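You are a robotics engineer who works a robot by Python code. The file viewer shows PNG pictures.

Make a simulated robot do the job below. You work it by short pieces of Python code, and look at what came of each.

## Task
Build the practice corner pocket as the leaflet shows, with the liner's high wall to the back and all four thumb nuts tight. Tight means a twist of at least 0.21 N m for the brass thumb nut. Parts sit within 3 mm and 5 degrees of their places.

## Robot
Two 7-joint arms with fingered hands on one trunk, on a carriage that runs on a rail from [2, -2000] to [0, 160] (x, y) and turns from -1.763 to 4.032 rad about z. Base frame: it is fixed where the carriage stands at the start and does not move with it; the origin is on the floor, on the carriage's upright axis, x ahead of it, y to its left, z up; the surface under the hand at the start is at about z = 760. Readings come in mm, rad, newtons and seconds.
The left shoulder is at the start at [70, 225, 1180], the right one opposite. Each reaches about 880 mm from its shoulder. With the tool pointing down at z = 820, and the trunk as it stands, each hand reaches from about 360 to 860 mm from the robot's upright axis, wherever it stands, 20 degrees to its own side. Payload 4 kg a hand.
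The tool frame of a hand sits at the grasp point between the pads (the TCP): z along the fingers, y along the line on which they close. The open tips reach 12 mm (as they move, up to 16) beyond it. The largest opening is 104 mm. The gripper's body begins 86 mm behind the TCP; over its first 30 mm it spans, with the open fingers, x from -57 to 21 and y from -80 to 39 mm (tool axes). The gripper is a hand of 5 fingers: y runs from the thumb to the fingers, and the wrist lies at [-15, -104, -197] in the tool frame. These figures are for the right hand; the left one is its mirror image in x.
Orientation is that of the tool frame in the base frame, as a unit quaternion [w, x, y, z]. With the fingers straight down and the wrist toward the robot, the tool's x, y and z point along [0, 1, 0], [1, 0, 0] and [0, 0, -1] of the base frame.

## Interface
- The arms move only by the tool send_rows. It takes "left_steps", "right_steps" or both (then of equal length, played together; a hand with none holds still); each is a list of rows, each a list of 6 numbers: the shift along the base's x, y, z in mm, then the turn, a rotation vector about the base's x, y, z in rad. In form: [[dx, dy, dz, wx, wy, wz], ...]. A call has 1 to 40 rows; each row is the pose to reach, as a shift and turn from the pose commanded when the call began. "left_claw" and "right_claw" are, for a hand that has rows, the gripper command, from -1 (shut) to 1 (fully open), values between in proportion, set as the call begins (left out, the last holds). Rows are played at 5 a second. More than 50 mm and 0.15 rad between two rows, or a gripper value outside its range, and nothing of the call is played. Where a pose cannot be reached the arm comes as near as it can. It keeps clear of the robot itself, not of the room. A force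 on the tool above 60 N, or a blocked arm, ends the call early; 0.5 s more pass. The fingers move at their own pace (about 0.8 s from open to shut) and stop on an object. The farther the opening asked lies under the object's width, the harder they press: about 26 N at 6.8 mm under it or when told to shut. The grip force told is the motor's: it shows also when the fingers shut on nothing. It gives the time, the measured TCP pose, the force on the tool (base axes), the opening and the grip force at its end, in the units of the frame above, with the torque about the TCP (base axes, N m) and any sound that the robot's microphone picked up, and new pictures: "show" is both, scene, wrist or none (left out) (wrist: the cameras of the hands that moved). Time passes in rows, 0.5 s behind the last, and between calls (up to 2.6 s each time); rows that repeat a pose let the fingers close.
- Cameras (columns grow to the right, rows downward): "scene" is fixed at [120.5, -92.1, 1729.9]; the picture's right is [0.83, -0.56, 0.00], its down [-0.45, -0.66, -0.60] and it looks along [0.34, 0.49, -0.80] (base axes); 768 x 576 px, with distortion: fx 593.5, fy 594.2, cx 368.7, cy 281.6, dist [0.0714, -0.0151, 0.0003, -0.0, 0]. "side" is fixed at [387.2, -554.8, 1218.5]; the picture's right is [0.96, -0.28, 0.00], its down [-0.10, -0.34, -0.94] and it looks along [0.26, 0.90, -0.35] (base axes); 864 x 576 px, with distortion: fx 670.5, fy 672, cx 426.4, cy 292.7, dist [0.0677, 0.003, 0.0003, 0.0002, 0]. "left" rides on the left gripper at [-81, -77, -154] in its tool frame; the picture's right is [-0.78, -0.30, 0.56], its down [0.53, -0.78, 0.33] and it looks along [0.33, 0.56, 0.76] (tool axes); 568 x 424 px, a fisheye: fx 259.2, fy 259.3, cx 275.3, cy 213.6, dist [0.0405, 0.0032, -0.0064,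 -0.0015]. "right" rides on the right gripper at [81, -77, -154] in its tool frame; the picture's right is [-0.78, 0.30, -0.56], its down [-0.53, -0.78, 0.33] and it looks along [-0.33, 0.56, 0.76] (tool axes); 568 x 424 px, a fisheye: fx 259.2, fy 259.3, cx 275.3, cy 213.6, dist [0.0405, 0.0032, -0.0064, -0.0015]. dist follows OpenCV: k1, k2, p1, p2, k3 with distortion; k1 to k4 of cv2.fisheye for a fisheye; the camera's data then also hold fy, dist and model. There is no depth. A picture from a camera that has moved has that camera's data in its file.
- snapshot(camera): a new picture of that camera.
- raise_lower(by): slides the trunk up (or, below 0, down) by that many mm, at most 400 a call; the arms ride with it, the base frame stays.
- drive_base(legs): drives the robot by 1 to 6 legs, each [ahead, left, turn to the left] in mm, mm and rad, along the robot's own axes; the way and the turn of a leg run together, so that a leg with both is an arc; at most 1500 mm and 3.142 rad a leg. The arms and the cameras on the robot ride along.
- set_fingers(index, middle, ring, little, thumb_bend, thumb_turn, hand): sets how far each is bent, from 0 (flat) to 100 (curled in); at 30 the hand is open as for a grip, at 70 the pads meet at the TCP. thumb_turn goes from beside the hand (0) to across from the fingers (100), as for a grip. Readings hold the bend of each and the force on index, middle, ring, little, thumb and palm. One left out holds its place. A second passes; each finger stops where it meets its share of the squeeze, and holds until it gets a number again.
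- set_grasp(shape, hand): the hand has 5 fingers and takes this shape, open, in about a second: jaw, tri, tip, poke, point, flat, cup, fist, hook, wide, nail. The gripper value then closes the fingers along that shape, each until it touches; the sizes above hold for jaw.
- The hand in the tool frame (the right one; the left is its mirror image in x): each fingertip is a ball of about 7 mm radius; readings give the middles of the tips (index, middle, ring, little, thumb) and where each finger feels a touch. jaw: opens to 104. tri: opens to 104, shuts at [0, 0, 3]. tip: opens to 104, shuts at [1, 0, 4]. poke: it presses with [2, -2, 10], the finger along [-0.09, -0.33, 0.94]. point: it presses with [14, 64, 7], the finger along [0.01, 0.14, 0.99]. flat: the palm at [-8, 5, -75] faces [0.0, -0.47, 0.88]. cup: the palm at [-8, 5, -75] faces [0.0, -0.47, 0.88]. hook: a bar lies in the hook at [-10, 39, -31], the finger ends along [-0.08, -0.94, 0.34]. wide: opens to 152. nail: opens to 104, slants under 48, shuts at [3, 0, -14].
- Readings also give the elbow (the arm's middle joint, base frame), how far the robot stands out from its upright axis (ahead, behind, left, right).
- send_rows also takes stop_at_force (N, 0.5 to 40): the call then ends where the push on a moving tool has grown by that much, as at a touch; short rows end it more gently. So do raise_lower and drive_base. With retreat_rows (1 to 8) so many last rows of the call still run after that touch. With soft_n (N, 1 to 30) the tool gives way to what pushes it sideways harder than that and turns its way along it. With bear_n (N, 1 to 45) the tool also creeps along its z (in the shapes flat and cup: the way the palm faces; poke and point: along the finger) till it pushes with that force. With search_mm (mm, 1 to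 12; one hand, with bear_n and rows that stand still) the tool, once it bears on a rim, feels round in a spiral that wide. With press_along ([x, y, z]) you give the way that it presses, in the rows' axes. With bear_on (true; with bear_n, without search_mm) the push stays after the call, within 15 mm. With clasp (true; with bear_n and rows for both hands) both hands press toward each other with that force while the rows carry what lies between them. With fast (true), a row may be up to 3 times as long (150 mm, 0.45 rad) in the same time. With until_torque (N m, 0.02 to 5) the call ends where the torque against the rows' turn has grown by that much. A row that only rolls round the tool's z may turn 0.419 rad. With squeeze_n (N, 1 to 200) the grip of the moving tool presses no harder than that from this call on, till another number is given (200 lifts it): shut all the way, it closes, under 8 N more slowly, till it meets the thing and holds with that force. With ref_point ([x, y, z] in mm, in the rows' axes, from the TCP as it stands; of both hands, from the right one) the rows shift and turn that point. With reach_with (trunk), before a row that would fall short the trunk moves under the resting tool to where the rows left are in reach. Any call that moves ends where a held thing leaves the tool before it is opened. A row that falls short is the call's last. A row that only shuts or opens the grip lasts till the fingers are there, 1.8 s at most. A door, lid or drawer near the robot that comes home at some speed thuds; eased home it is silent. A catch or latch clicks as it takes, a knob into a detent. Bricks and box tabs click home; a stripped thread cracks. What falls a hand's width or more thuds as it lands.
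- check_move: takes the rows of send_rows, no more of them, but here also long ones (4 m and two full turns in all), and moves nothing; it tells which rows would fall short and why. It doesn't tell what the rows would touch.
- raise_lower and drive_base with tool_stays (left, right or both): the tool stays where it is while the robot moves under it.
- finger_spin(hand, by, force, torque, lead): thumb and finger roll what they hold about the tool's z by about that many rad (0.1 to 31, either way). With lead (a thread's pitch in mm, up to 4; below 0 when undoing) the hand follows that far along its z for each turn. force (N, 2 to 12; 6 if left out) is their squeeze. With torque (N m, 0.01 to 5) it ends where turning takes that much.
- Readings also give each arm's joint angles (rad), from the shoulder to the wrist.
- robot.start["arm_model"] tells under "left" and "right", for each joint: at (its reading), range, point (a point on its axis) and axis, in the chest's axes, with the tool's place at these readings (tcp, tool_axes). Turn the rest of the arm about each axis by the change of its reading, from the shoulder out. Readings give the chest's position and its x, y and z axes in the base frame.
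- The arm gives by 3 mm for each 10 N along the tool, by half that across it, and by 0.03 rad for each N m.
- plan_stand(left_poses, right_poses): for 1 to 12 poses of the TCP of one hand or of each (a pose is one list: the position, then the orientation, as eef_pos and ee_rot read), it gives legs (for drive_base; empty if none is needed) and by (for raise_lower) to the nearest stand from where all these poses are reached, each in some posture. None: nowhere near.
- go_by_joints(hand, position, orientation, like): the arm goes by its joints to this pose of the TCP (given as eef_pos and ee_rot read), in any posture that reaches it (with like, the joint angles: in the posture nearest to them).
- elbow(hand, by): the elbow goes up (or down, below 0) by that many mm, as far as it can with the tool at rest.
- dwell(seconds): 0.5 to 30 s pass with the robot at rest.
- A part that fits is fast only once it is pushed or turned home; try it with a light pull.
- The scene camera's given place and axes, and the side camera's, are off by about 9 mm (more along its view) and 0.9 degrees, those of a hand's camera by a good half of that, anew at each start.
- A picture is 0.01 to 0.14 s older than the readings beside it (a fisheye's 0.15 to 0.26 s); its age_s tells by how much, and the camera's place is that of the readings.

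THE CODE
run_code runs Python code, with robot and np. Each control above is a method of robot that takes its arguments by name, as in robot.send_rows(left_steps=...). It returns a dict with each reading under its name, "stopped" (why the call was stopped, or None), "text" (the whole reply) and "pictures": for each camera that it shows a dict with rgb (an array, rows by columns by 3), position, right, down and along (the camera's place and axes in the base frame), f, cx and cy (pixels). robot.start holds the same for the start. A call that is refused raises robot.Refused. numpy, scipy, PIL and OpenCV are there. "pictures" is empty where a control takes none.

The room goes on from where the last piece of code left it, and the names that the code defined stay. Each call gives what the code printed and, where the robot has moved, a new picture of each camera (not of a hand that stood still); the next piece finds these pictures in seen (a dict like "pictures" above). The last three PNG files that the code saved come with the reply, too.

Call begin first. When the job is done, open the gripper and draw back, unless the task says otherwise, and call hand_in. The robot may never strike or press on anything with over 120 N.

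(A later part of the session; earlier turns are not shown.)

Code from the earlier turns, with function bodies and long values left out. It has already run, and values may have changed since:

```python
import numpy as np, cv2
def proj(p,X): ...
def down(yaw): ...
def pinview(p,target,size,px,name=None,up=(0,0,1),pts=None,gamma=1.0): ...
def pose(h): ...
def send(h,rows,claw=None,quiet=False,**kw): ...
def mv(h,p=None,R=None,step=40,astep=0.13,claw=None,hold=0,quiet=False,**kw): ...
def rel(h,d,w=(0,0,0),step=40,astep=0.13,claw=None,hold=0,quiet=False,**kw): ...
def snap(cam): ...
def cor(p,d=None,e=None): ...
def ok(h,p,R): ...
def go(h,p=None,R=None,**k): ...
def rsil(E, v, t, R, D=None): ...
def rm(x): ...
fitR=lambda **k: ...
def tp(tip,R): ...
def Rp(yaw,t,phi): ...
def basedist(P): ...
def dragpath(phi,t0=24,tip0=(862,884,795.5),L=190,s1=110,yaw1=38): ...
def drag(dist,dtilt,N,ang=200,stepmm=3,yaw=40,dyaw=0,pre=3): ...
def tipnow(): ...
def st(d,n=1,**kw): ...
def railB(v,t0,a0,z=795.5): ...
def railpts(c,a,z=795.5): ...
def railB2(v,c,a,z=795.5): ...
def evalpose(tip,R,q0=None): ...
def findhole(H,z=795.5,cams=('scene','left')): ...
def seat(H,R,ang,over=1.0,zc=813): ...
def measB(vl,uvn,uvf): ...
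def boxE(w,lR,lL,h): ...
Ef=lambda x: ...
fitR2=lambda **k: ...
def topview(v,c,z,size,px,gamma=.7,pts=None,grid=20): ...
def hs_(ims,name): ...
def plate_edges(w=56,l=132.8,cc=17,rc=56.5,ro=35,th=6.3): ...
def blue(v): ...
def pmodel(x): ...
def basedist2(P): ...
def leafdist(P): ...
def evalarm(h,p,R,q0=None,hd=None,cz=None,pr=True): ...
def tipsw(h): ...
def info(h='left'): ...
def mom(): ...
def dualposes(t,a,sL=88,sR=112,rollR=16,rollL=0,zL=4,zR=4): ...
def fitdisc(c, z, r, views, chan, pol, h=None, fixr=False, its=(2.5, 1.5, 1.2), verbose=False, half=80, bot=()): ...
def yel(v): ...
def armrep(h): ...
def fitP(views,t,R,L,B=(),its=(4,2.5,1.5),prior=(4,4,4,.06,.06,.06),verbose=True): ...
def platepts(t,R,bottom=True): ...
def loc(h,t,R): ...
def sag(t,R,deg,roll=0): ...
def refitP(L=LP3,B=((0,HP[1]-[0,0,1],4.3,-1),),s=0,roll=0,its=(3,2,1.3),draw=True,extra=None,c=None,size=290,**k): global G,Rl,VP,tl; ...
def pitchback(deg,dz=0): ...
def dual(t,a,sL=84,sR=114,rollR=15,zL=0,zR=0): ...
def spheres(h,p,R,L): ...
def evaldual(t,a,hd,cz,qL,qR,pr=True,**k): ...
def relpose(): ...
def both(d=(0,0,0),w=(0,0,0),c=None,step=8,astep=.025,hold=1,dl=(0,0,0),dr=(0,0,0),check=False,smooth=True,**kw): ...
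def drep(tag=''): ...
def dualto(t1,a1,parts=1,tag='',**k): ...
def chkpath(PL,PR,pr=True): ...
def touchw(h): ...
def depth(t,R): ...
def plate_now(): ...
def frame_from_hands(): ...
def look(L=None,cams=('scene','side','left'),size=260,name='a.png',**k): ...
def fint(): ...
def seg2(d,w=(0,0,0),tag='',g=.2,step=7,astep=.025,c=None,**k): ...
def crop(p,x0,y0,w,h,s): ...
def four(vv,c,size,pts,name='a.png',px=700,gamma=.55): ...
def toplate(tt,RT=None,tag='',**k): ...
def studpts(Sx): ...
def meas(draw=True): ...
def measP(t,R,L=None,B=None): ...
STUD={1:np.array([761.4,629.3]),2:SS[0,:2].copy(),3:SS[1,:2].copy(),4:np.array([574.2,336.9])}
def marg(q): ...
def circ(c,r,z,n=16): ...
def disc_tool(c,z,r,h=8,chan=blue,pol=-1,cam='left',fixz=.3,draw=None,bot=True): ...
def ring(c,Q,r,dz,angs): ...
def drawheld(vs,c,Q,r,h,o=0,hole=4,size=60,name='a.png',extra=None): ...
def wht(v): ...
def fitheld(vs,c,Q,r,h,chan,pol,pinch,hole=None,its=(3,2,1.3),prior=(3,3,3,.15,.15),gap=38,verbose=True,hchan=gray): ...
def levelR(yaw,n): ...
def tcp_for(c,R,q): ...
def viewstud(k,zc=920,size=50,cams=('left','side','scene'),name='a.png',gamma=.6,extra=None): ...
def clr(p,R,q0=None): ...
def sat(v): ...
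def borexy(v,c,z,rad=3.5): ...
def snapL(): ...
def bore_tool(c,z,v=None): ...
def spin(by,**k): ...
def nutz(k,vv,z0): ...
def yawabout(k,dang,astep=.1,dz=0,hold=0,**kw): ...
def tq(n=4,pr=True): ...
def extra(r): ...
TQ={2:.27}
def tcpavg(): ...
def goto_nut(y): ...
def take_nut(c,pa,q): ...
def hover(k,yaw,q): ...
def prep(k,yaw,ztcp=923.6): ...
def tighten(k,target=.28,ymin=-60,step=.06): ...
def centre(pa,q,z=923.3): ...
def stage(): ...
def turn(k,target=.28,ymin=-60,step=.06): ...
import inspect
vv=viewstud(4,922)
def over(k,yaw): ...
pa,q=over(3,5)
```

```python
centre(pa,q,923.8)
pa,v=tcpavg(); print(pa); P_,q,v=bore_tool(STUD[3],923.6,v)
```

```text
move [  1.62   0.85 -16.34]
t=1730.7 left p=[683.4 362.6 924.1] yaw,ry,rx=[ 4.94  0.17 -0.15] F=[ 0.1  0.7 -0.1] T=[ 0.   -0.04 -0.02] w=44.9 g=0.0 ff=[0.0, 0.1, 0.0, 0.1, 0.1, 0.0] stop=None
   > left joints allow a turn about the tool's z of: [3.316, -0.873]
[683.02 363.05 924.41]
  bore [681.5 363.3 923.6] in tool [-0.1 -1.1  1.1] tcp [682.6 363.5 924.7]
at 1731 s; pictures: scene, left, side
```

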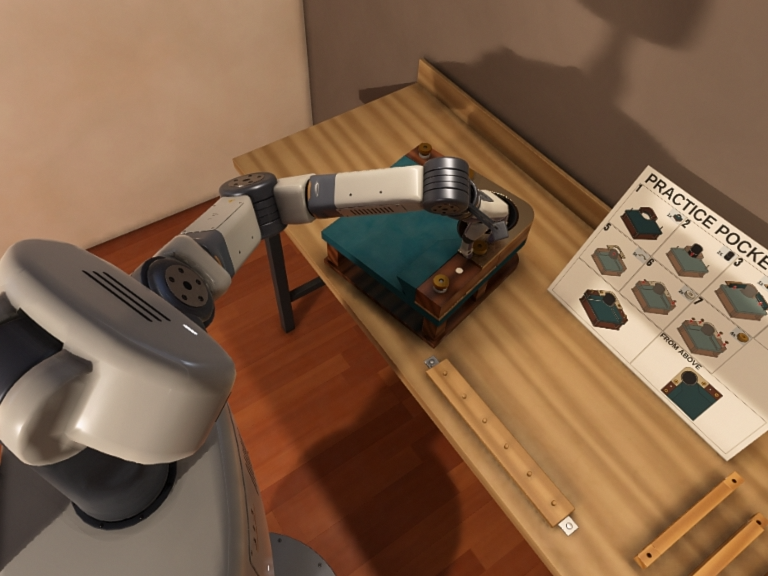

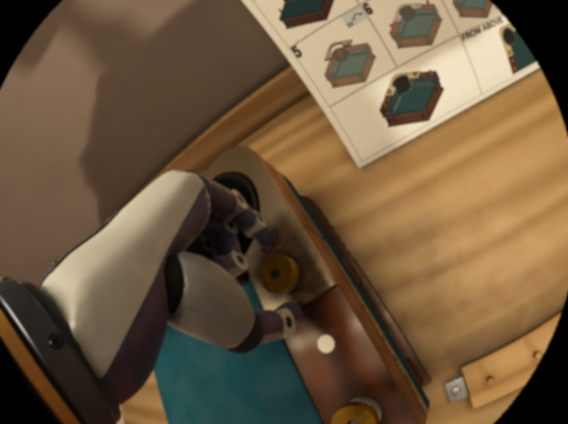

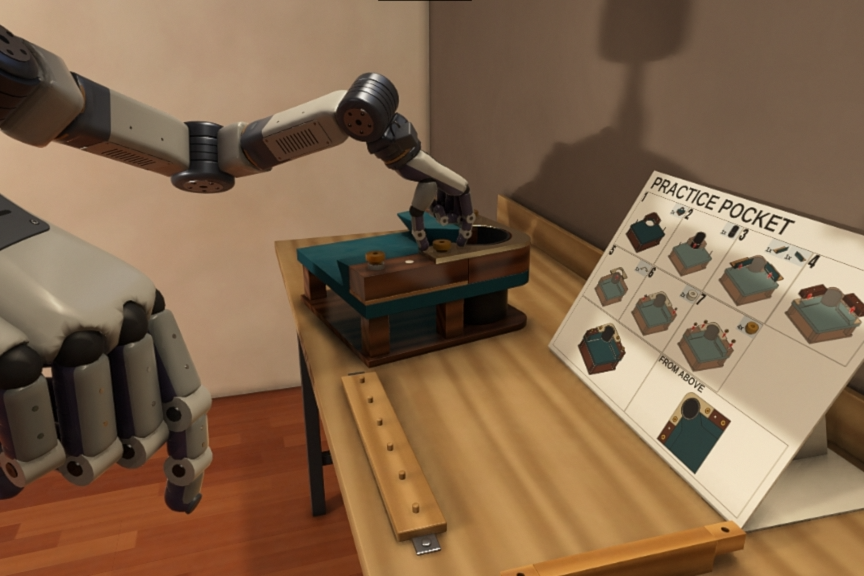

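```python
R=pose('left')[1]
d=R@np.array([0,0.4,0]); d[2]=-0.4
rel('left',d,step=2,hold=2)
pa,v=tcpavg(); print(pa); P_,q,v=bore_tool(STUD[3],923.6,v)
if abs(q[0])<.9 and abs(q[1]+1.9)<.9: print(stage())
```

```text
t=1731.4 left p=[684.  361.5 922.3] yaw,ry,rx=[ 4.94  0.17 -0.15] F=[-0.4  0.3 -0.1] T=[-0.02  0.    0.02] w=44.9 g=0.0 ff=[0.0, 0.0, 0.1, 0.1, 0.0, 0.0] stop=None
   > left joints allow a turn about the tool's z of: [2.793, -0.873]
[683.35 361.69 922.16]
  bore [681.2 360.9 923.6] in tool [-0.8 -1.6 -1.6] tcp [682.7 361.9 922. ]
   Tz 0.000 [0.0] F [1.4 0.3 0.2] yaw 5.1 g 6.0 w 21.4 touch [-2.6, 11.0, 3.5] [1.7, -16.1, 2.6] []
    sq 6 F tool [ 0.2  1.5 -0.2] [683.5 361.9 923.7]
   Tz 0.130 [0.13] F [ 0.4  2.8 -0.2] yaw 4.9 g 14.0 w 17.0 touch [-3.8, 11.4, 4.5] [-1.6, -16.2, 3.0] []
    sq 14 F tool [2.7 0.7 0.2] [682.9 363.5 923.7]
   Tz 0.030 [0.03] F [-0.8  1.1 -0.2] yaw 4.9 g 25.9 w 13.9 touch [-1.3, 10.9, 5.5] [0.3, -16.6, 3.1] []
    sq 200 F tool [ 1.1 -0.8  0.2] [684.1 362.2 923.1]
True
at 1737 s; pictures: scene, left, side
```

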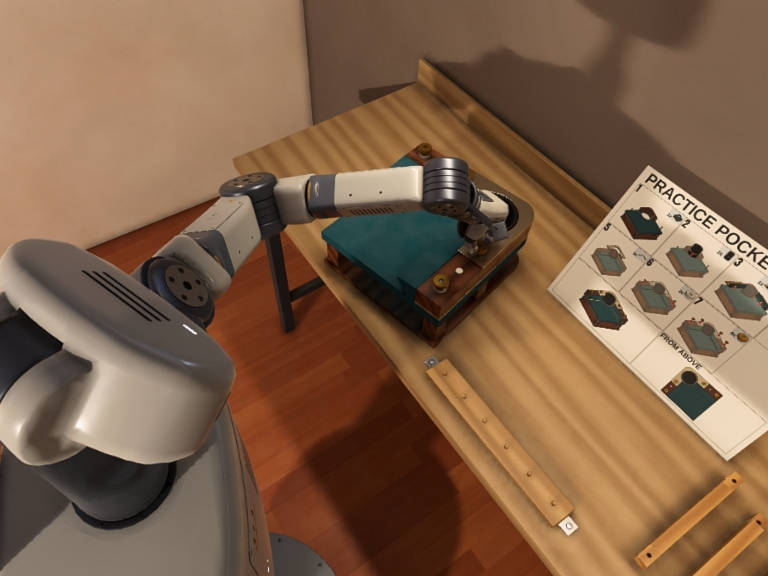

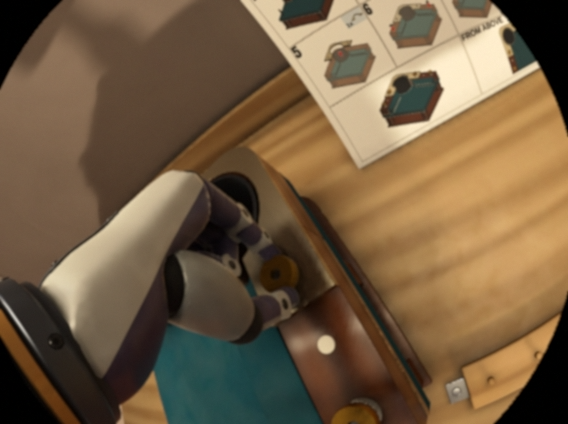

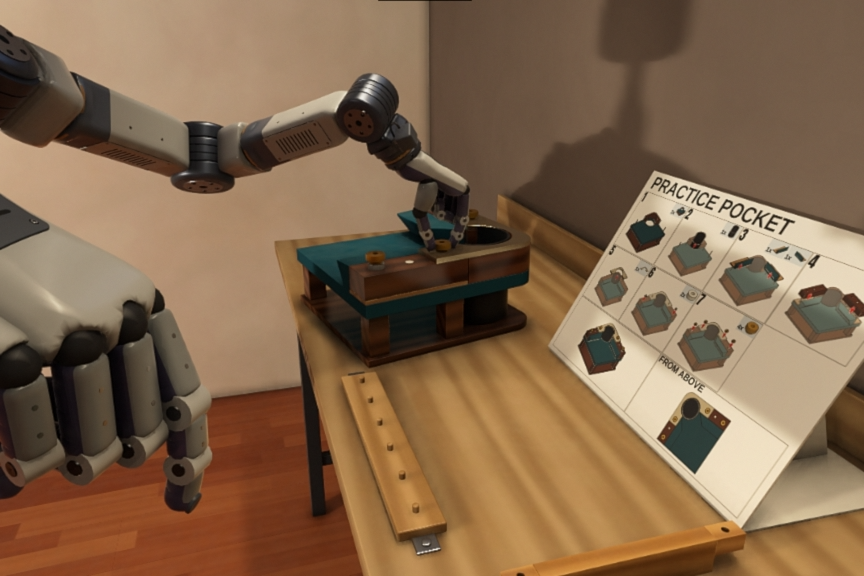

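```python
T=turn(3,target=.265,ymin=-45); print(T); tq(8)
```

```text
Tz 0.130 [0.1, 0.16] F [ 0.2  2.3 -0.1] yaw 1.8 g 25.4 w 13.8 touch [-0.7, 11.7, 5.3] [-1.0, -15.9, 2.2] []
   Tz 0.190 [0.21, 0.17] F [0.7 2.  0.3] yaw -1.6 g 26.4 w 14.2 touch [-1.1, 10.1, 5.0] [-0.8, -15.5, 2.6] []
   Tz 0.245 [0.25, 0.24] F [0.2 1.  0.2] yaw -5.0 g 26.2 w 13.6 touch [-1.2, 11.0, 4.7] [-1.4, -15.7, 3.2] []
   Tz 0.282 [0.29, 0.3, 0.27, 0.27, 0.28] F [-1.  -0.6 -0.1] yaw -8.4 g 25.6 w 14.0 touch [-0.9, 10.6, 5.0] [1.0, -15.4, 3.4] []
0.282
   Tz 0.297 [0.34, 0.31, 0.35, 0.31, 0.35, 0.24, 0.24, 0.24] F [-0.9 -1.   0. ] yaw -8.5 g 26.0 w 13.9 touch [-1.1, 10.8, 4.6] [0.6, -15.8, 2.3] []
at 1749 s; pictures: scene, left, side
```

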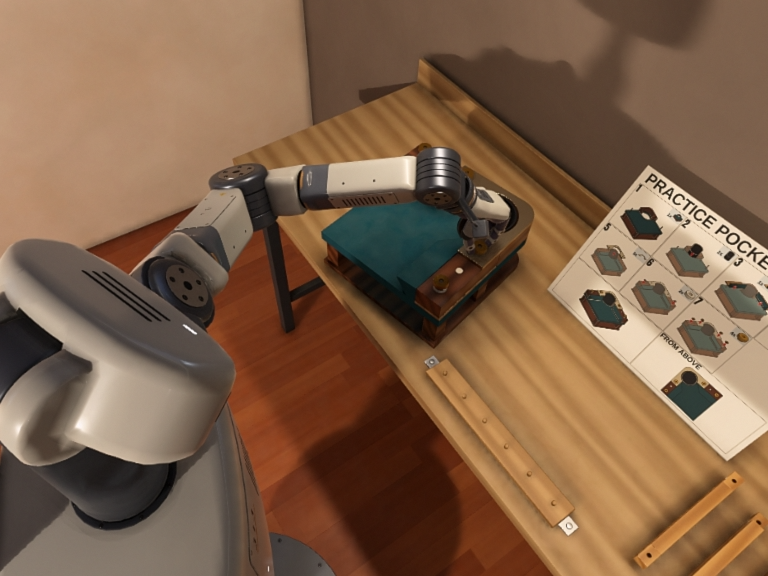

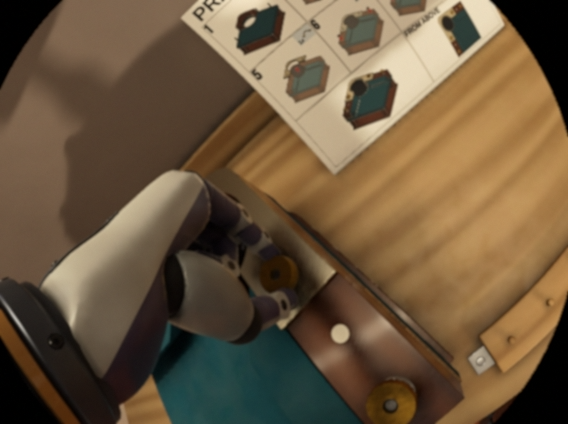

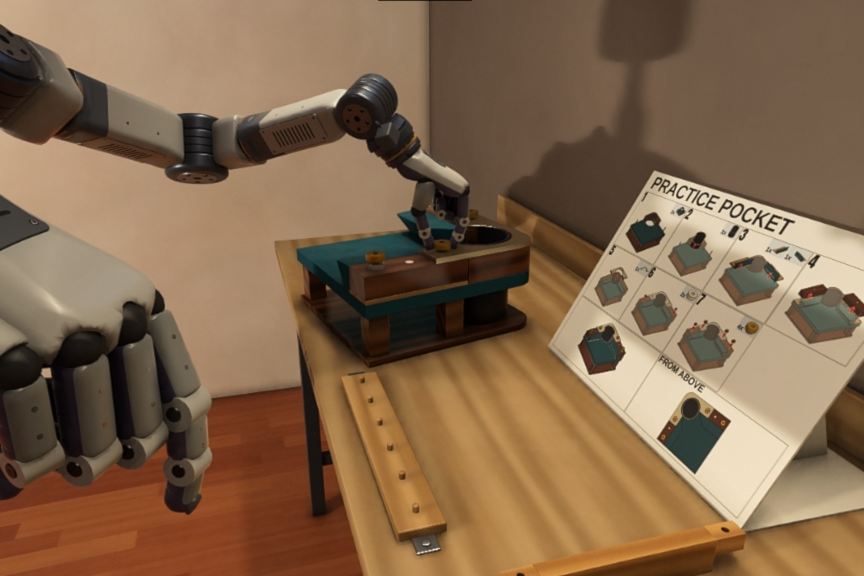

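```python
r=send('left',[[0]*6]*4,claw=-.15,squeeze_n=200)
r=rel('left',(0,0,55),step=12,hold=1)
pa,q=over(2,15)
centre(pa,q,923.8)
pa,v=tcpavg(); print(pa); P_,q,v=bore_tool(STUD[2],923.6,v)
```

```text
t=1751.1 left p=[683.2 362.7 922.7] yaw,ry,rx=[-8.92 -0.22  0.26] F=[-0.9 -0.9 -0.3] T=[ 0.01  0.   -0.02] w=46.4 g=0.0 ff=[0.1, 0.0, 0.1, 0.0, 0.1, 0.0] stop=None
   > left joints allow a turn about the tool's z of: [2.443, -2.793]
t=1752.6 left p=[684.9 361.  977.3] yaw,ry,rx=[-8.92 -0.22  0.26] F=[-0.4  0.2 -0.4] T=[-0.02  0.04  0.  ] w=46.4 g=0.0 ff=[0.0, 0.1, 0.0, 0.1, 0.1, 0.0] stop=None
   > left joints allow a turn about the tool's z of: [2.269, -2.793]
t=1755.0 left p=[787.5 523.8 979.7] yaw,ry,rx=[15.11  0.45 -0.35] F=[-0.5  0.   0.5] T=[-0.04 -0.02 -0.01] w=46.4 g=0.0 ff=[0.0, 0.0, 0.0, 0.1, 0.1, 0.0] stop=None
   > left joints allow a turn about the tool's z of: [1.047, -1.396]
   q [0.979, 0.972, -0.497, 1.173, 0.738, -1.353, 0.471] elbow [384.5, 565.5, 1074.0] arm-base 240 chest [   0.1  159.3 1172.3]
t=1757.2 left p=[786.  521.8 939.2] yaw,ry,rx=[15.11 -0.05 -0.25] F=[ 0.9 -0.1  0.4] T=[ 0.03  0.   -0.01] w=46.4 g=0.2 ff=[0.0, 0.0, 0.0, 0.0, 0.0, 0.0] stop=None
   > left joints allow a turn about the tool's z of: [1.222, -1.396]
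  bore [785.6 523.5 923.6] in tool [ 1.3  0.3 16.8] tcp [785.6 522.2 940.4]
move [  1.75   2.08 -16.  ]
t=1759.6 left p=[787.5 525.3 924.3] yaw,ry,rx=[15.11 -0.05 -0.25] F=[0.8 0.3 0.4] T=[ 0.   -0.01  0.01] w=46.4 g=0.0 ff=[0.0, 0.0, 0.0, 0.0, 0.0, 0.0] stop=None
   > left joints allow a turn about the tool's z of: [1.047, -1.396]
[787.31 523.94 924.09]
  bore [785.4 521.3 923.6] in tool [-0.7 -2.   0.3] tcp [787.1 522.6 923.9]
at 1760 s; pictures: scene, left, side
```

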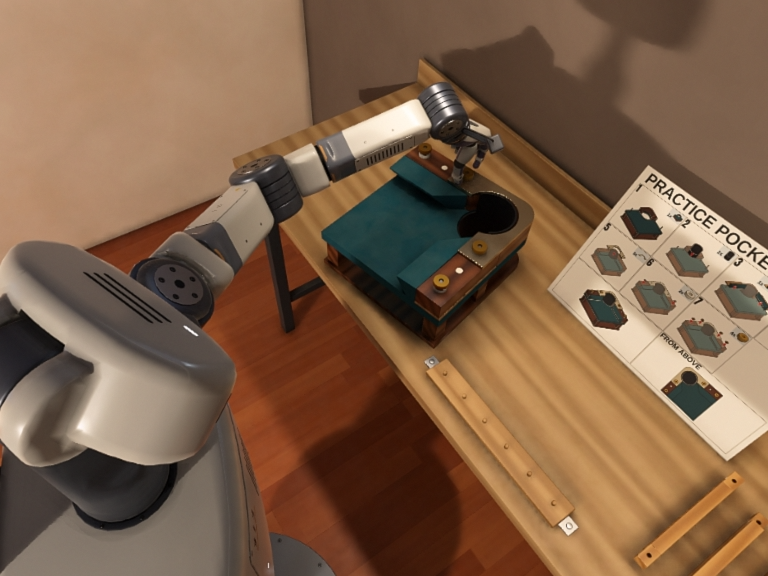

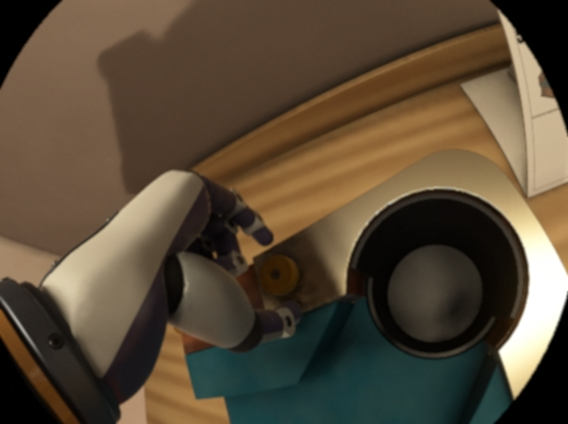

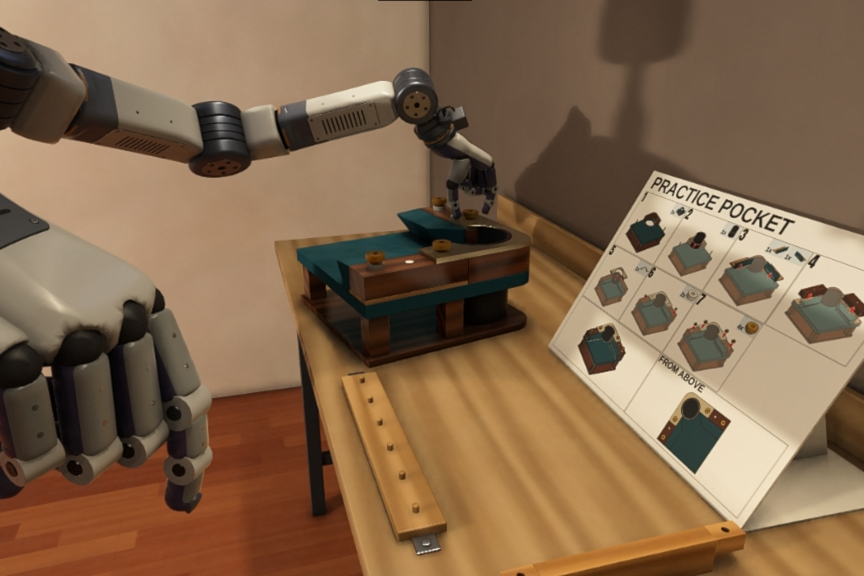

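```python
if stage():
    T=turn(2,target=.265,ymin=-35); print(T); tq(8)
```

```text
Tz 0.000 [0.0] F [0.7 0.5 0.2] yaw 15.0 g 6.4 w 22.9 touch [0.0, 9.5, 3.9] [-1.4, -15.7, 2.7] []
    sq 6 F tool [ 0.3  0.8 -0.2] [787.6 525.2 923.8]
   Tz 0.010 [0.01] F [-0.9  0.8 -0. ] yaw 15.1 g 13.8 w 20.2 touch [-1.2, 9.6, 4.0] [-0.5, -15.9, 2.7] []
    sq 14 F tool [ 1.  -0.6  0. ] [787.4 525.5 923.9]
   Tz 0.020 [0.02] F [-0.7  0.   0. ] yaw 15.1 g 25.8 w 16.7 touch [-1.1, 10.6, 4.3] [0.4, -16.5, 3.1] []
    sq 200 F tool [ 0.2 -0.7 -0. ] [787.4 525.3 924.1]
   Tz 0.025 [0.01, 0.04] F [-0.4  0.7 -0.1] yaw 11.6 g 26.2 w 16.7 touch [-1.3, 10.5, 4.6] [-0.9, -16.4, 3.4] []
   Tz 0.065 [0.04, 0.09] F [0.2 0.7 0.1] yaw 8.3 g 26.8 w 16.7 touch [-0.1, 9.9, 3.9] [-1.3, -15.7, 3.6] []
   Tz 0.130 [0.08, 0.18] F [-1.3  2.3 -0.1] yaw 5.1 g 26.3 w 16.6 touch [-0.4, 11.3, 3.0] [-1.7, -14.8, 3.7] []
   Tz 0.215 [0.2, 0.23] F [-2.4  1.6 -0. ] yaw 1.5 g 26.5 w 15.9 touch [-1.0, 9.9, 3.9] [-2.1, -15.1, 3.2] []
   Tz 0.320 [0.31, 0.34, 0.3, 0.32, 0.33] F [-0.6 -0.5 -0.1] yaw -1.5 g 26.1 w 16.3 touch [-1.0, 11.1, 4.0] [0.8, -16.4, 2.7] []
0.32
   Tz 0.319 [0.32, 0.31, 0.34, 0.32, 0.31, 0.32, 0.29, 0.34] F [-0.6 -0.9 -0.1] yaw -1.5 g 26.3 w 16.3 touch [-0.9, 11.4, 4.1] [1.1, -15.7, 2.6] []
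at 1780 s; pictures: scene, left, side
```

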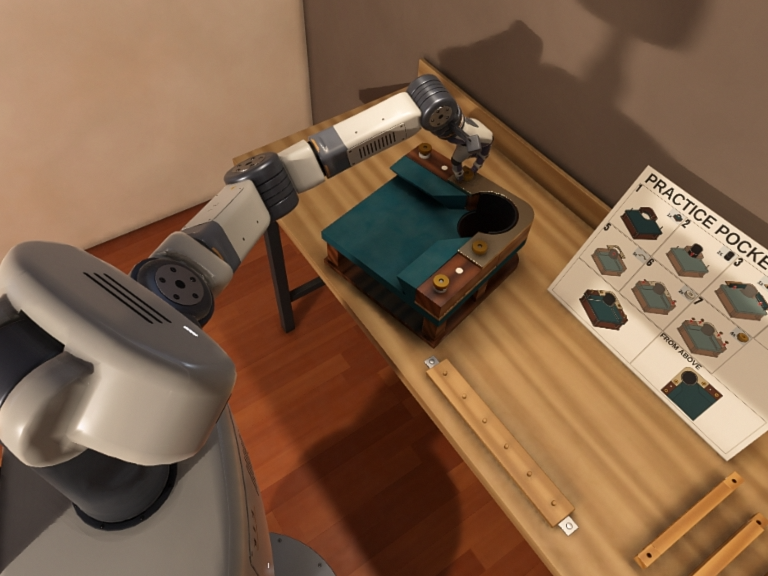

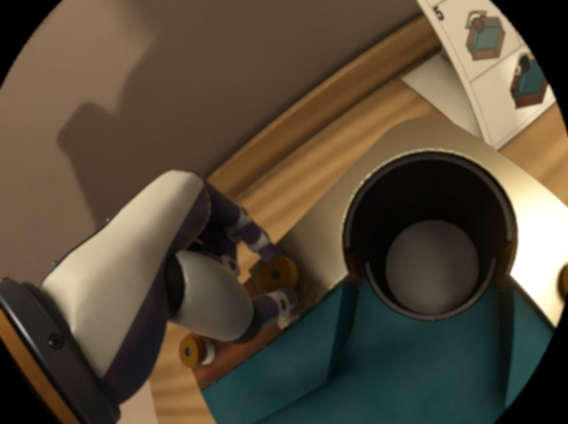

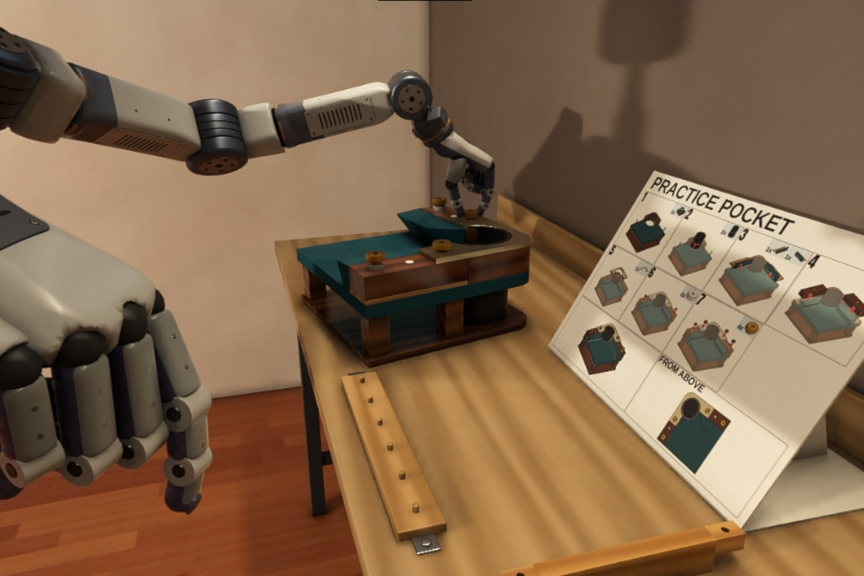

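```python
r=send('left',[[0]*6]*4,claw=-.15,squeeze_n=200)
r=rel('left',(0,0,55),step=12,hold=1)
pa,q=over(1,20)
centre(pa,q,923.8)
pa,v=tcpavg(); print(pa); P_,q,v=bore_tool(STUD[1],923.6,v)
```

```text
t=1781.3 left p=[788.3 524.4 923.4] yaw,ry,rx=[-2.11 -0.48  0.17] F=[ 0.5 -0.3 -0.5] T=[0.01 0.   0.03] w=44.5 g=0.1 ff=[0.0, 0.0, 0.0, 0.0, 0.0, 0.0] stop=None
   > left joints allow a turn about the tool's z of: [0.873, -1.745]
t=1782.8 left p=[788.  524.2 978.3] yaw,ry,rx=[-2.11 -0.48  0.33] F=[ 0.  -0.4  0.5] T=[-0.02  0.    0.  ] w=44.5 g=0.0 ff=[0.0, 0.0, 0.0, 0.0, 0.0, 0.0] stop=None
   > left joints allow a turn about the tool's z of: [0.873, -1.745]
t=1784.0 left p=[762.2 627.8 979. ] yaw,ry,rx=[19.95  0.28 -0.2 ] F=[ 0.  -1.4 -0.2] T=[ 0.    0.02 -0.01] w=46.3 g=0.1 ff=[0.1, 0.0, 0.0, 0.0, 0.0, 0.0] stop=None
   > left joints allow a turn about the tool's z of: [0.873, -1.396]
   q [0.904, 1.126, -0.443, 1.098, 0.843, -1.276, 0.387] elbow [351.8, 602.4, 1092.0] arm-base 258 chest [   0.6  159.6 1170.6]
t=1786.1 left p=[763.7 632.3 939. ] yaw,ry,rx=[19.79  0.28 -0.2 ] F=[-0.4 -0.2  0.8] T=[-0.02  0.    0.01] w=46.3 g=0.0 ff=[0.0, 0.0, 0.0, 0.1, 0.0, 0.1] stop=None
   > left joints allow a turn about the tool's z of: [0.873, -1.396]
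  bore [761.3 629.7 923.6] in tool [-1.3 -1.4 15. ] tcp [762.2 631.5 938.6]
move [  0.87  -0.89 -14.99]
t=1788.3 left p=[764.4 631.1 924.8] yaw,ry,rx=[19.79  0.28 -0.2 ] F=[0.  0.3 0.7] T=[ 0.01 -0.02 -0.02] w=46.3 g=0.1 ff=[0.1, 0.0, 0.1, 0.1, 0.1, 0.0] stop=None
   > left joints allow a turn about the tool's z of: [0.873, -1.396]
[764.67 630.87 924.45]
  bore [762.7 629.4 923.6] in tool [-0.4 -2.5  0.5] tcp [764.9 630.6 924.1]
at 1788 s; pictures: scene, left, side
```

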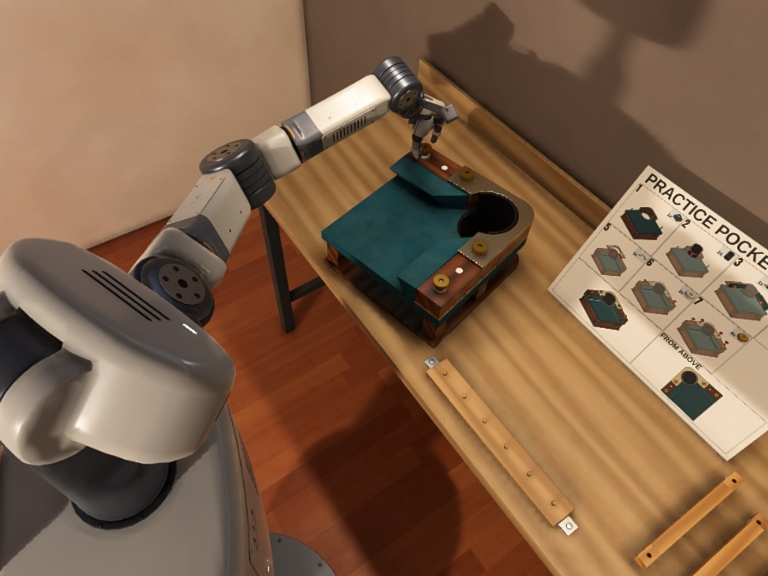

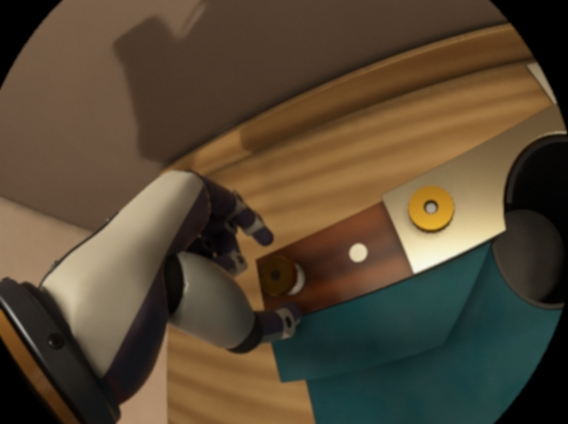

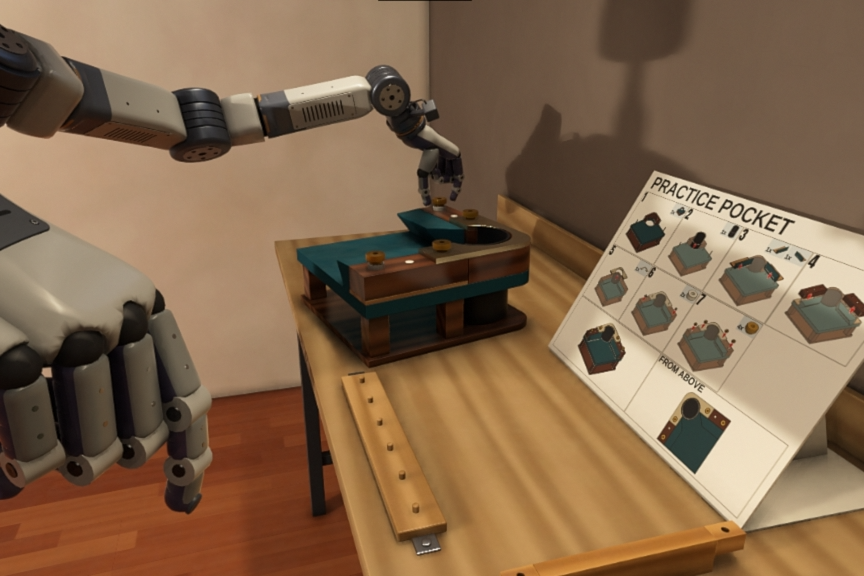

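```python
if stage():
    T=turn(1,target=.265,ymin=-20,step=.045); print(T); tq(8)
```

```text
Tz 0.020 [0.02] F [-0.  -0.   0.2] yaw 19.8 g 5.9 w 23.6 touch [-1.2, 11.7, 4.8] [0.6, -16.5, 3.7] []
    sq 6 F tool [-0.  -0.  -0.2] [764.6 631.2 924.5]
   Tz 0.060 [0.06] F [-0.2  0.1  0.2] yaw 19.9 g 14.3 w 22.5 touch [-1.3, 10.7, 3.2] [0.0, -16.1, 3.4] []
    sq 14 F tool [ 0.2 -0.2 -0.2] [764.5 631.3 924.5]
   Tz 0.080 [0.08] F [-1.7  1.   0.1] yaw 19.9 g 26.4 w 18.3 touch [-2.3, 11.4, 4.1] [0.1, -16.1, 3.5] []
    sq 200 F tool [ 1.5 -1.2 -0.1] [764.4 632.8 925. ]
   Tz 0.110 [0.11, 0.11] F [-2.3  1.1 -0.1] yaw 17.7 g 25.6 w 18.4 touch [-2.1, 10.9, 4.4] [-1.4, -15.8, 2.5] []
   Tz 0.175 [0.18, 0.17] F [-2.   1.7 -0.3] yaw 15.0 g 25.6 w 17.8 touch [-1.6, 11.1, 3.7] [-0.8, -16.5, 2.1] []
   Tz 0.230 [0.24, 0.22] F [-1.4  1.9  0.3] yaw 12.7 g 26.4 w 17.8 touch [-1.1, 10.7, 3.4] [-0.9, -15.8, 2.7] []
   Tz 0.304 [0.31, 0.29, 0.31, 0.28, 0.33] F [-2.7  1.   0.1] yaw 10.1 g 26.0 w 17.7 touch [-1.0, 10.8, 3.9] [0.6, -16.1, 3.2] []
0.304
   Tz 0.299 [0.29, 0.28, 0.27, 0.28, 0.31, 0.32, 0.32, 0.32] F [-1.4 -1.   0.1] yaw 10.1 g 25.5 w 17.6 touch [-0.3, 11.7, 4.0] [1.0, -15.8, 3.1] []
at 1806 s; pictures: scene, left, side
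```

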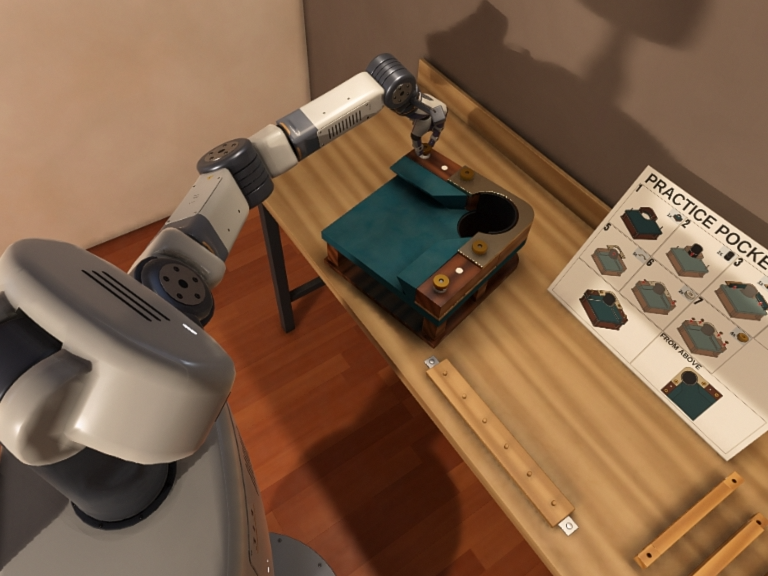

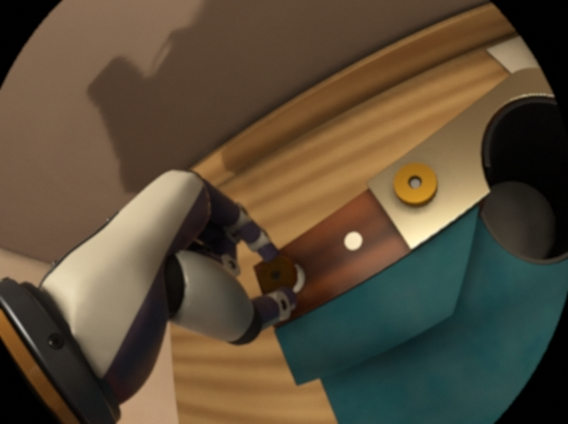

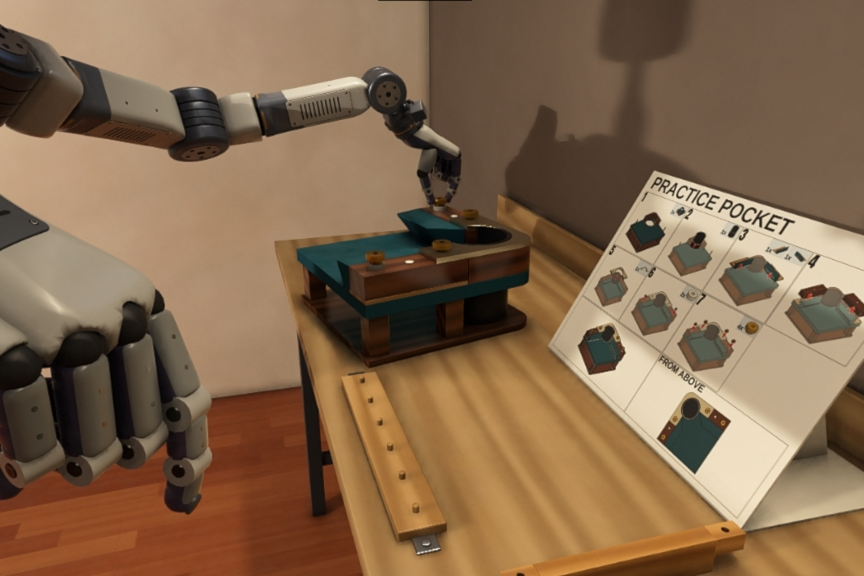

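```python
r=send('left',[[0]*6]*4,claw=-.15,squeeze_n=200)
r=rel('left',(0,0,60),step=12,hold=1)
r=go('left',np.array([690,600,1030.]),down(0),hold=3); armrep('left')
v=snap('left')
from PIL import Image
im=np.array(pinview(cor(v),np.array([690,470,900.]),480,900,gamma=.7))
Image.fromarray(im).save('a.png')
```

```text
t=1807.8 left p=[765.  632.  925.2] yaw,ry,rx=[ 9.73 -0.09  0.07] F=[-0.1  0.2  0.4] T=[0.02 0.   0.01] w=43.8 g=0.0 ff=[0.0, 0.1, 0.0, 0.0, 0.1, 0.1] stop=None
   > left joints allow a turn about the tool's z of: [0.698, -1.571]
t=1809.4 left p=[764.6 631.4 985.1] yaw,ry,rx=[ 9.73 -0.09  0.07] F=[0.  0.5 0.2] T=[ 0.   -0.03  0.  ] w=43.8 g=0.0 ff=[0.0, 0.0, 0.0, 0.0, 0.0, 0.0] stop=None
   > left joints allow a turn about the tool's z of: [0.698, -1.571]
t=1811.0 left p=[ 689.8  599.  1029.7] yaw,ry,rx=[-0.08  0.08 -0.08] F=[-0.1 -0.2 -0.2] T=[ 0.01 -0.02  0.  ] w=43.8 g=0.1 ff=[0.0, 0.1, 0.0, 0.0, 0.1, 0.0] stop=None
   > left joints allow a turn about the tool's z of: [1.396, -1.396]
   q [0.616, 1.415, -0.3, 1.433, 1.264, -1.237, 0.211] elbow [280.7, 657.3, 1136.6] arm-base 326 chest [   1.   158.5 1173.2]
at 1811 s; pictures: scene, left, side, a.png
```

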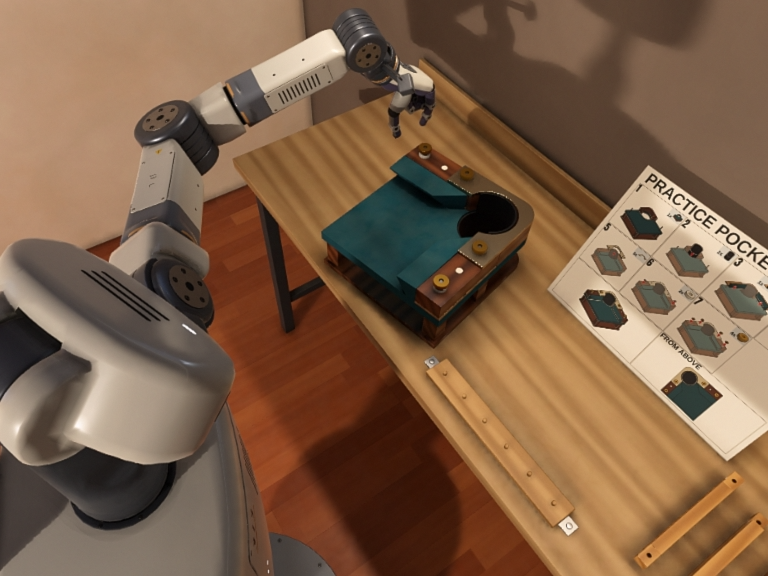

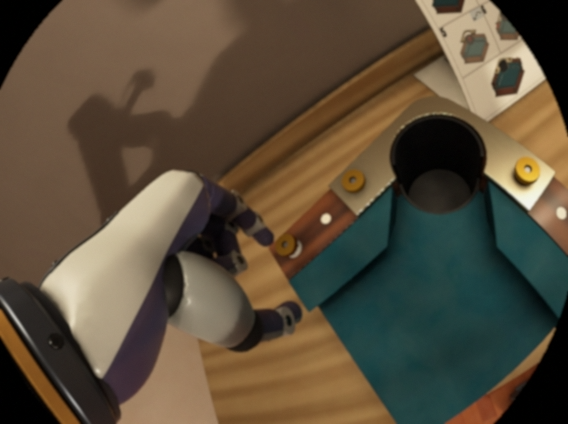

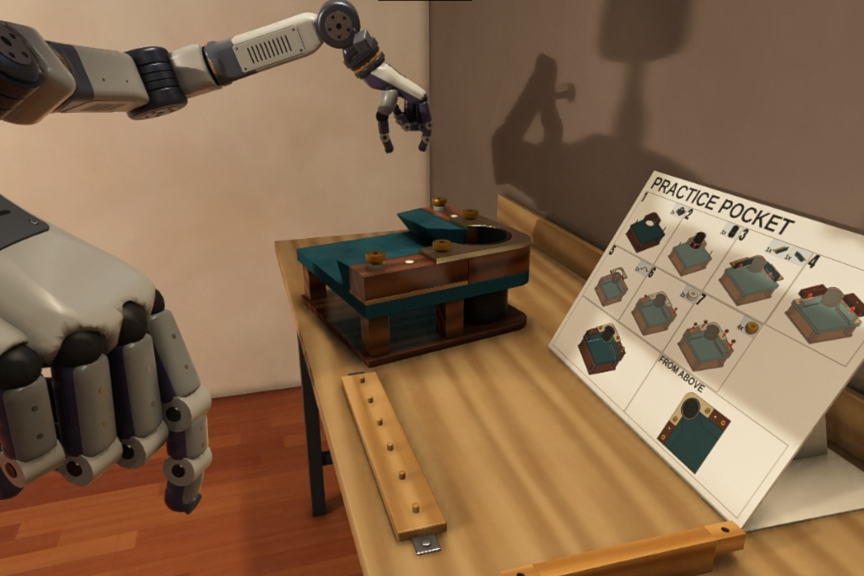

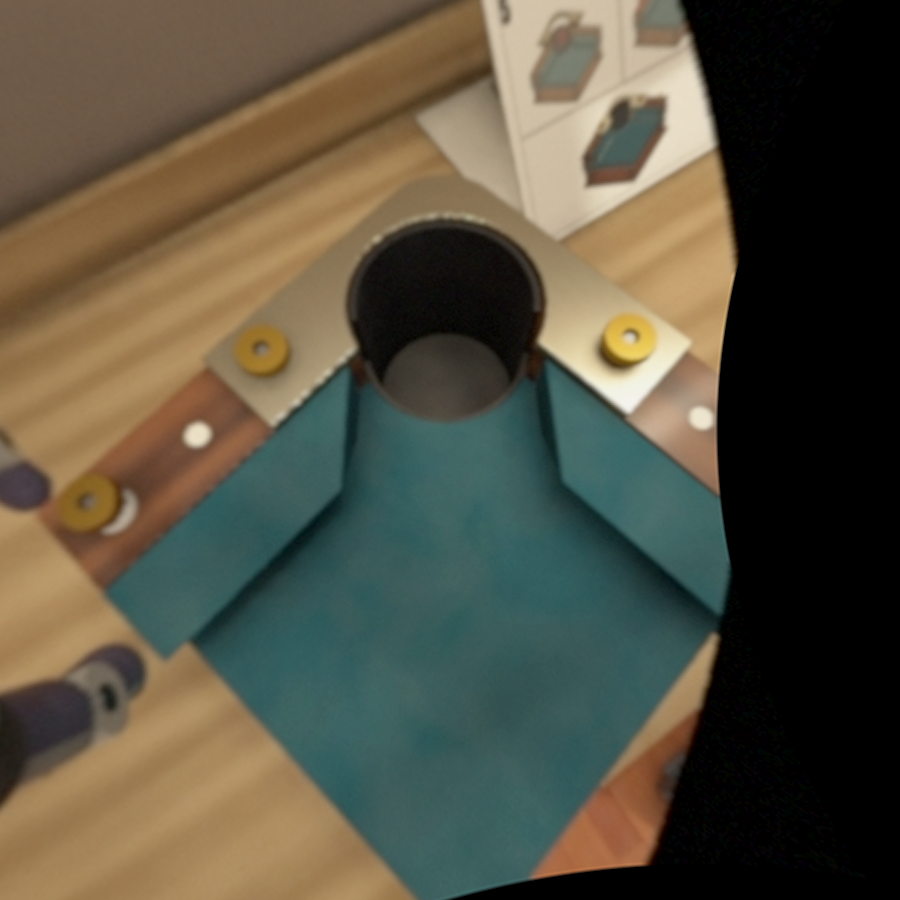

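```python
c=(np.array(STUD[2])+np.array(STUD[3]))/2; u=(np.array(STUD[2])-np.array(STUD[3])); u/=np.linalg.norm(u); n=np.array([u[1],-u[0]])
vs=[cor(snap('left')) for i in range(1)]
v=vs[0]
import cv2
def ortho(v,z,half=110,px=900,cen=None):
    g=np.linspace(-half,half,px); A,B=np.meshgrid(g,g)
    cen=c+n*25 if cen is None else cen
    P=np.c_[cen[0]-A.ravel()*u[0]-B.ravel()*n[0],cen[1]-A.ravel()*u[1]-B.ravel()*n[1],np.full(A.size,z)]
    uv=np.array(proj(v,P)).astype(np.float32)
    im=cv2.remap(v['rgb'],uv[:,0].reshape(px,px),uv[:,1].reshape(px,px),cv2.INTER_CUBIC)
    im=(255*(im/255.)**.45).astype(np.uint8)
    im[::6,px//2]=(255,0,255)
    for k in range(0,px,int(px/(2*half)*10*1)): im[k,::12]=(0,255,255)
    return im
Image.fromarray(ortho(v,905)).save('a.png')
```

```text
at 1811 s; pictures: a.png
```

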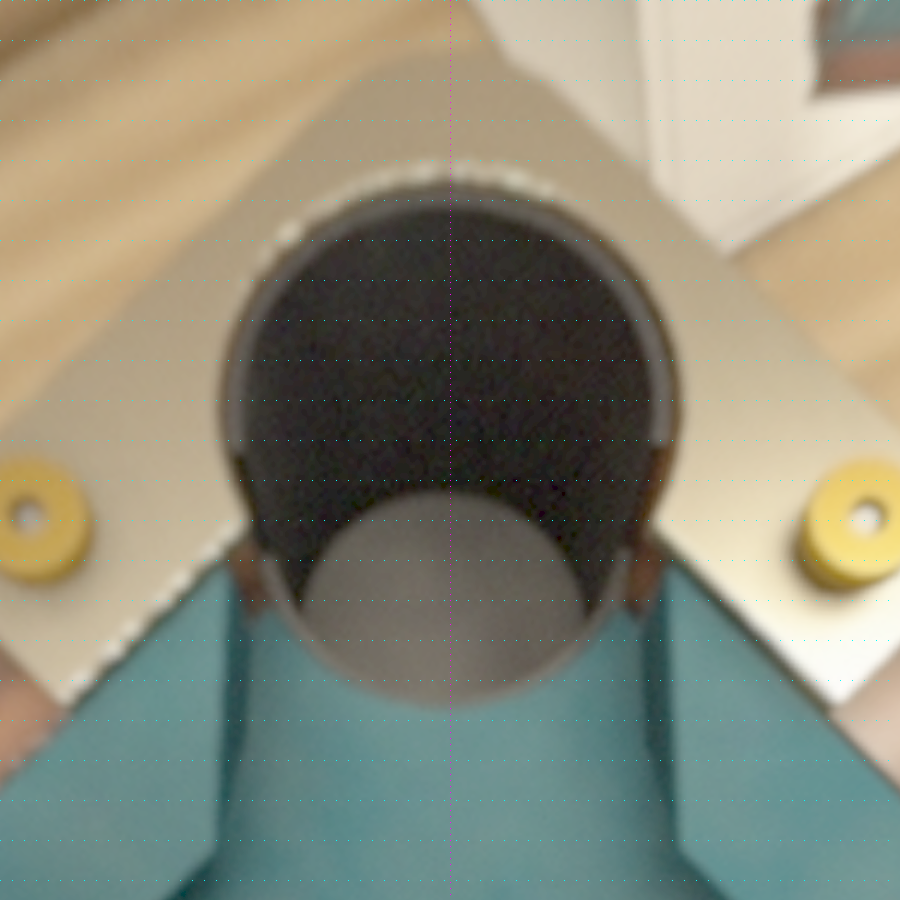

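```python
r=go('left',np.array([430,480,1060.]),down(0),hold=2,claw=1); armrep('left')
r=send('right',[[0]*6]*5,claw=1)
a=robot.start['pictures']; 
s1=snap('scene'); s2=snap('side')
Image.fromarray(np.hstack([a['scene']['rgb'],s1['rgb']])).save('a.png')
Image.fromarray(np.hstack([a['side']['rgb'],s2['rgb']])).save('b.png')
```

```text
t=1813.3 left p=[ 430.   480.7 1058.5] yaw,ry,rx=[-0.08  0.08 -0.08] F=[ 0.2 -0.2  0.2] T=[ 0.02 -0.01  0.02] w=97.8 g=0.1 ff=[0.0, 0.0, 0.1, 0.0, 0.0, 0.1] stop=None
   > left joints allow a turn about the tool's z of: [2.443, -0.175]
   q [0.841, 2.368, -0.836, 2.482, 1.557, -0.766, 0.792] elbow [52.2, 640.7, 1338.4] arm-base 413 chest [   1.8  159.8 1172.1]
t=1819.3 right p=[ 318.4 -283.6 1038.2] yaw,ry,rx=[-23.67   0.29   0.19] F=[-0.6  0.   0.6] T=[ 0.04 -0.03  0.01] w=98.4 g=0.1 ff=[0.0, 0.1, 0.0, 0.0, 0.0, 0.0] stop=None
   > right joints allow a turn about the tool's z of: [2.094, -3.84]
at 1820 s; pictures: scene, right, left, side, a.png, b.png
```

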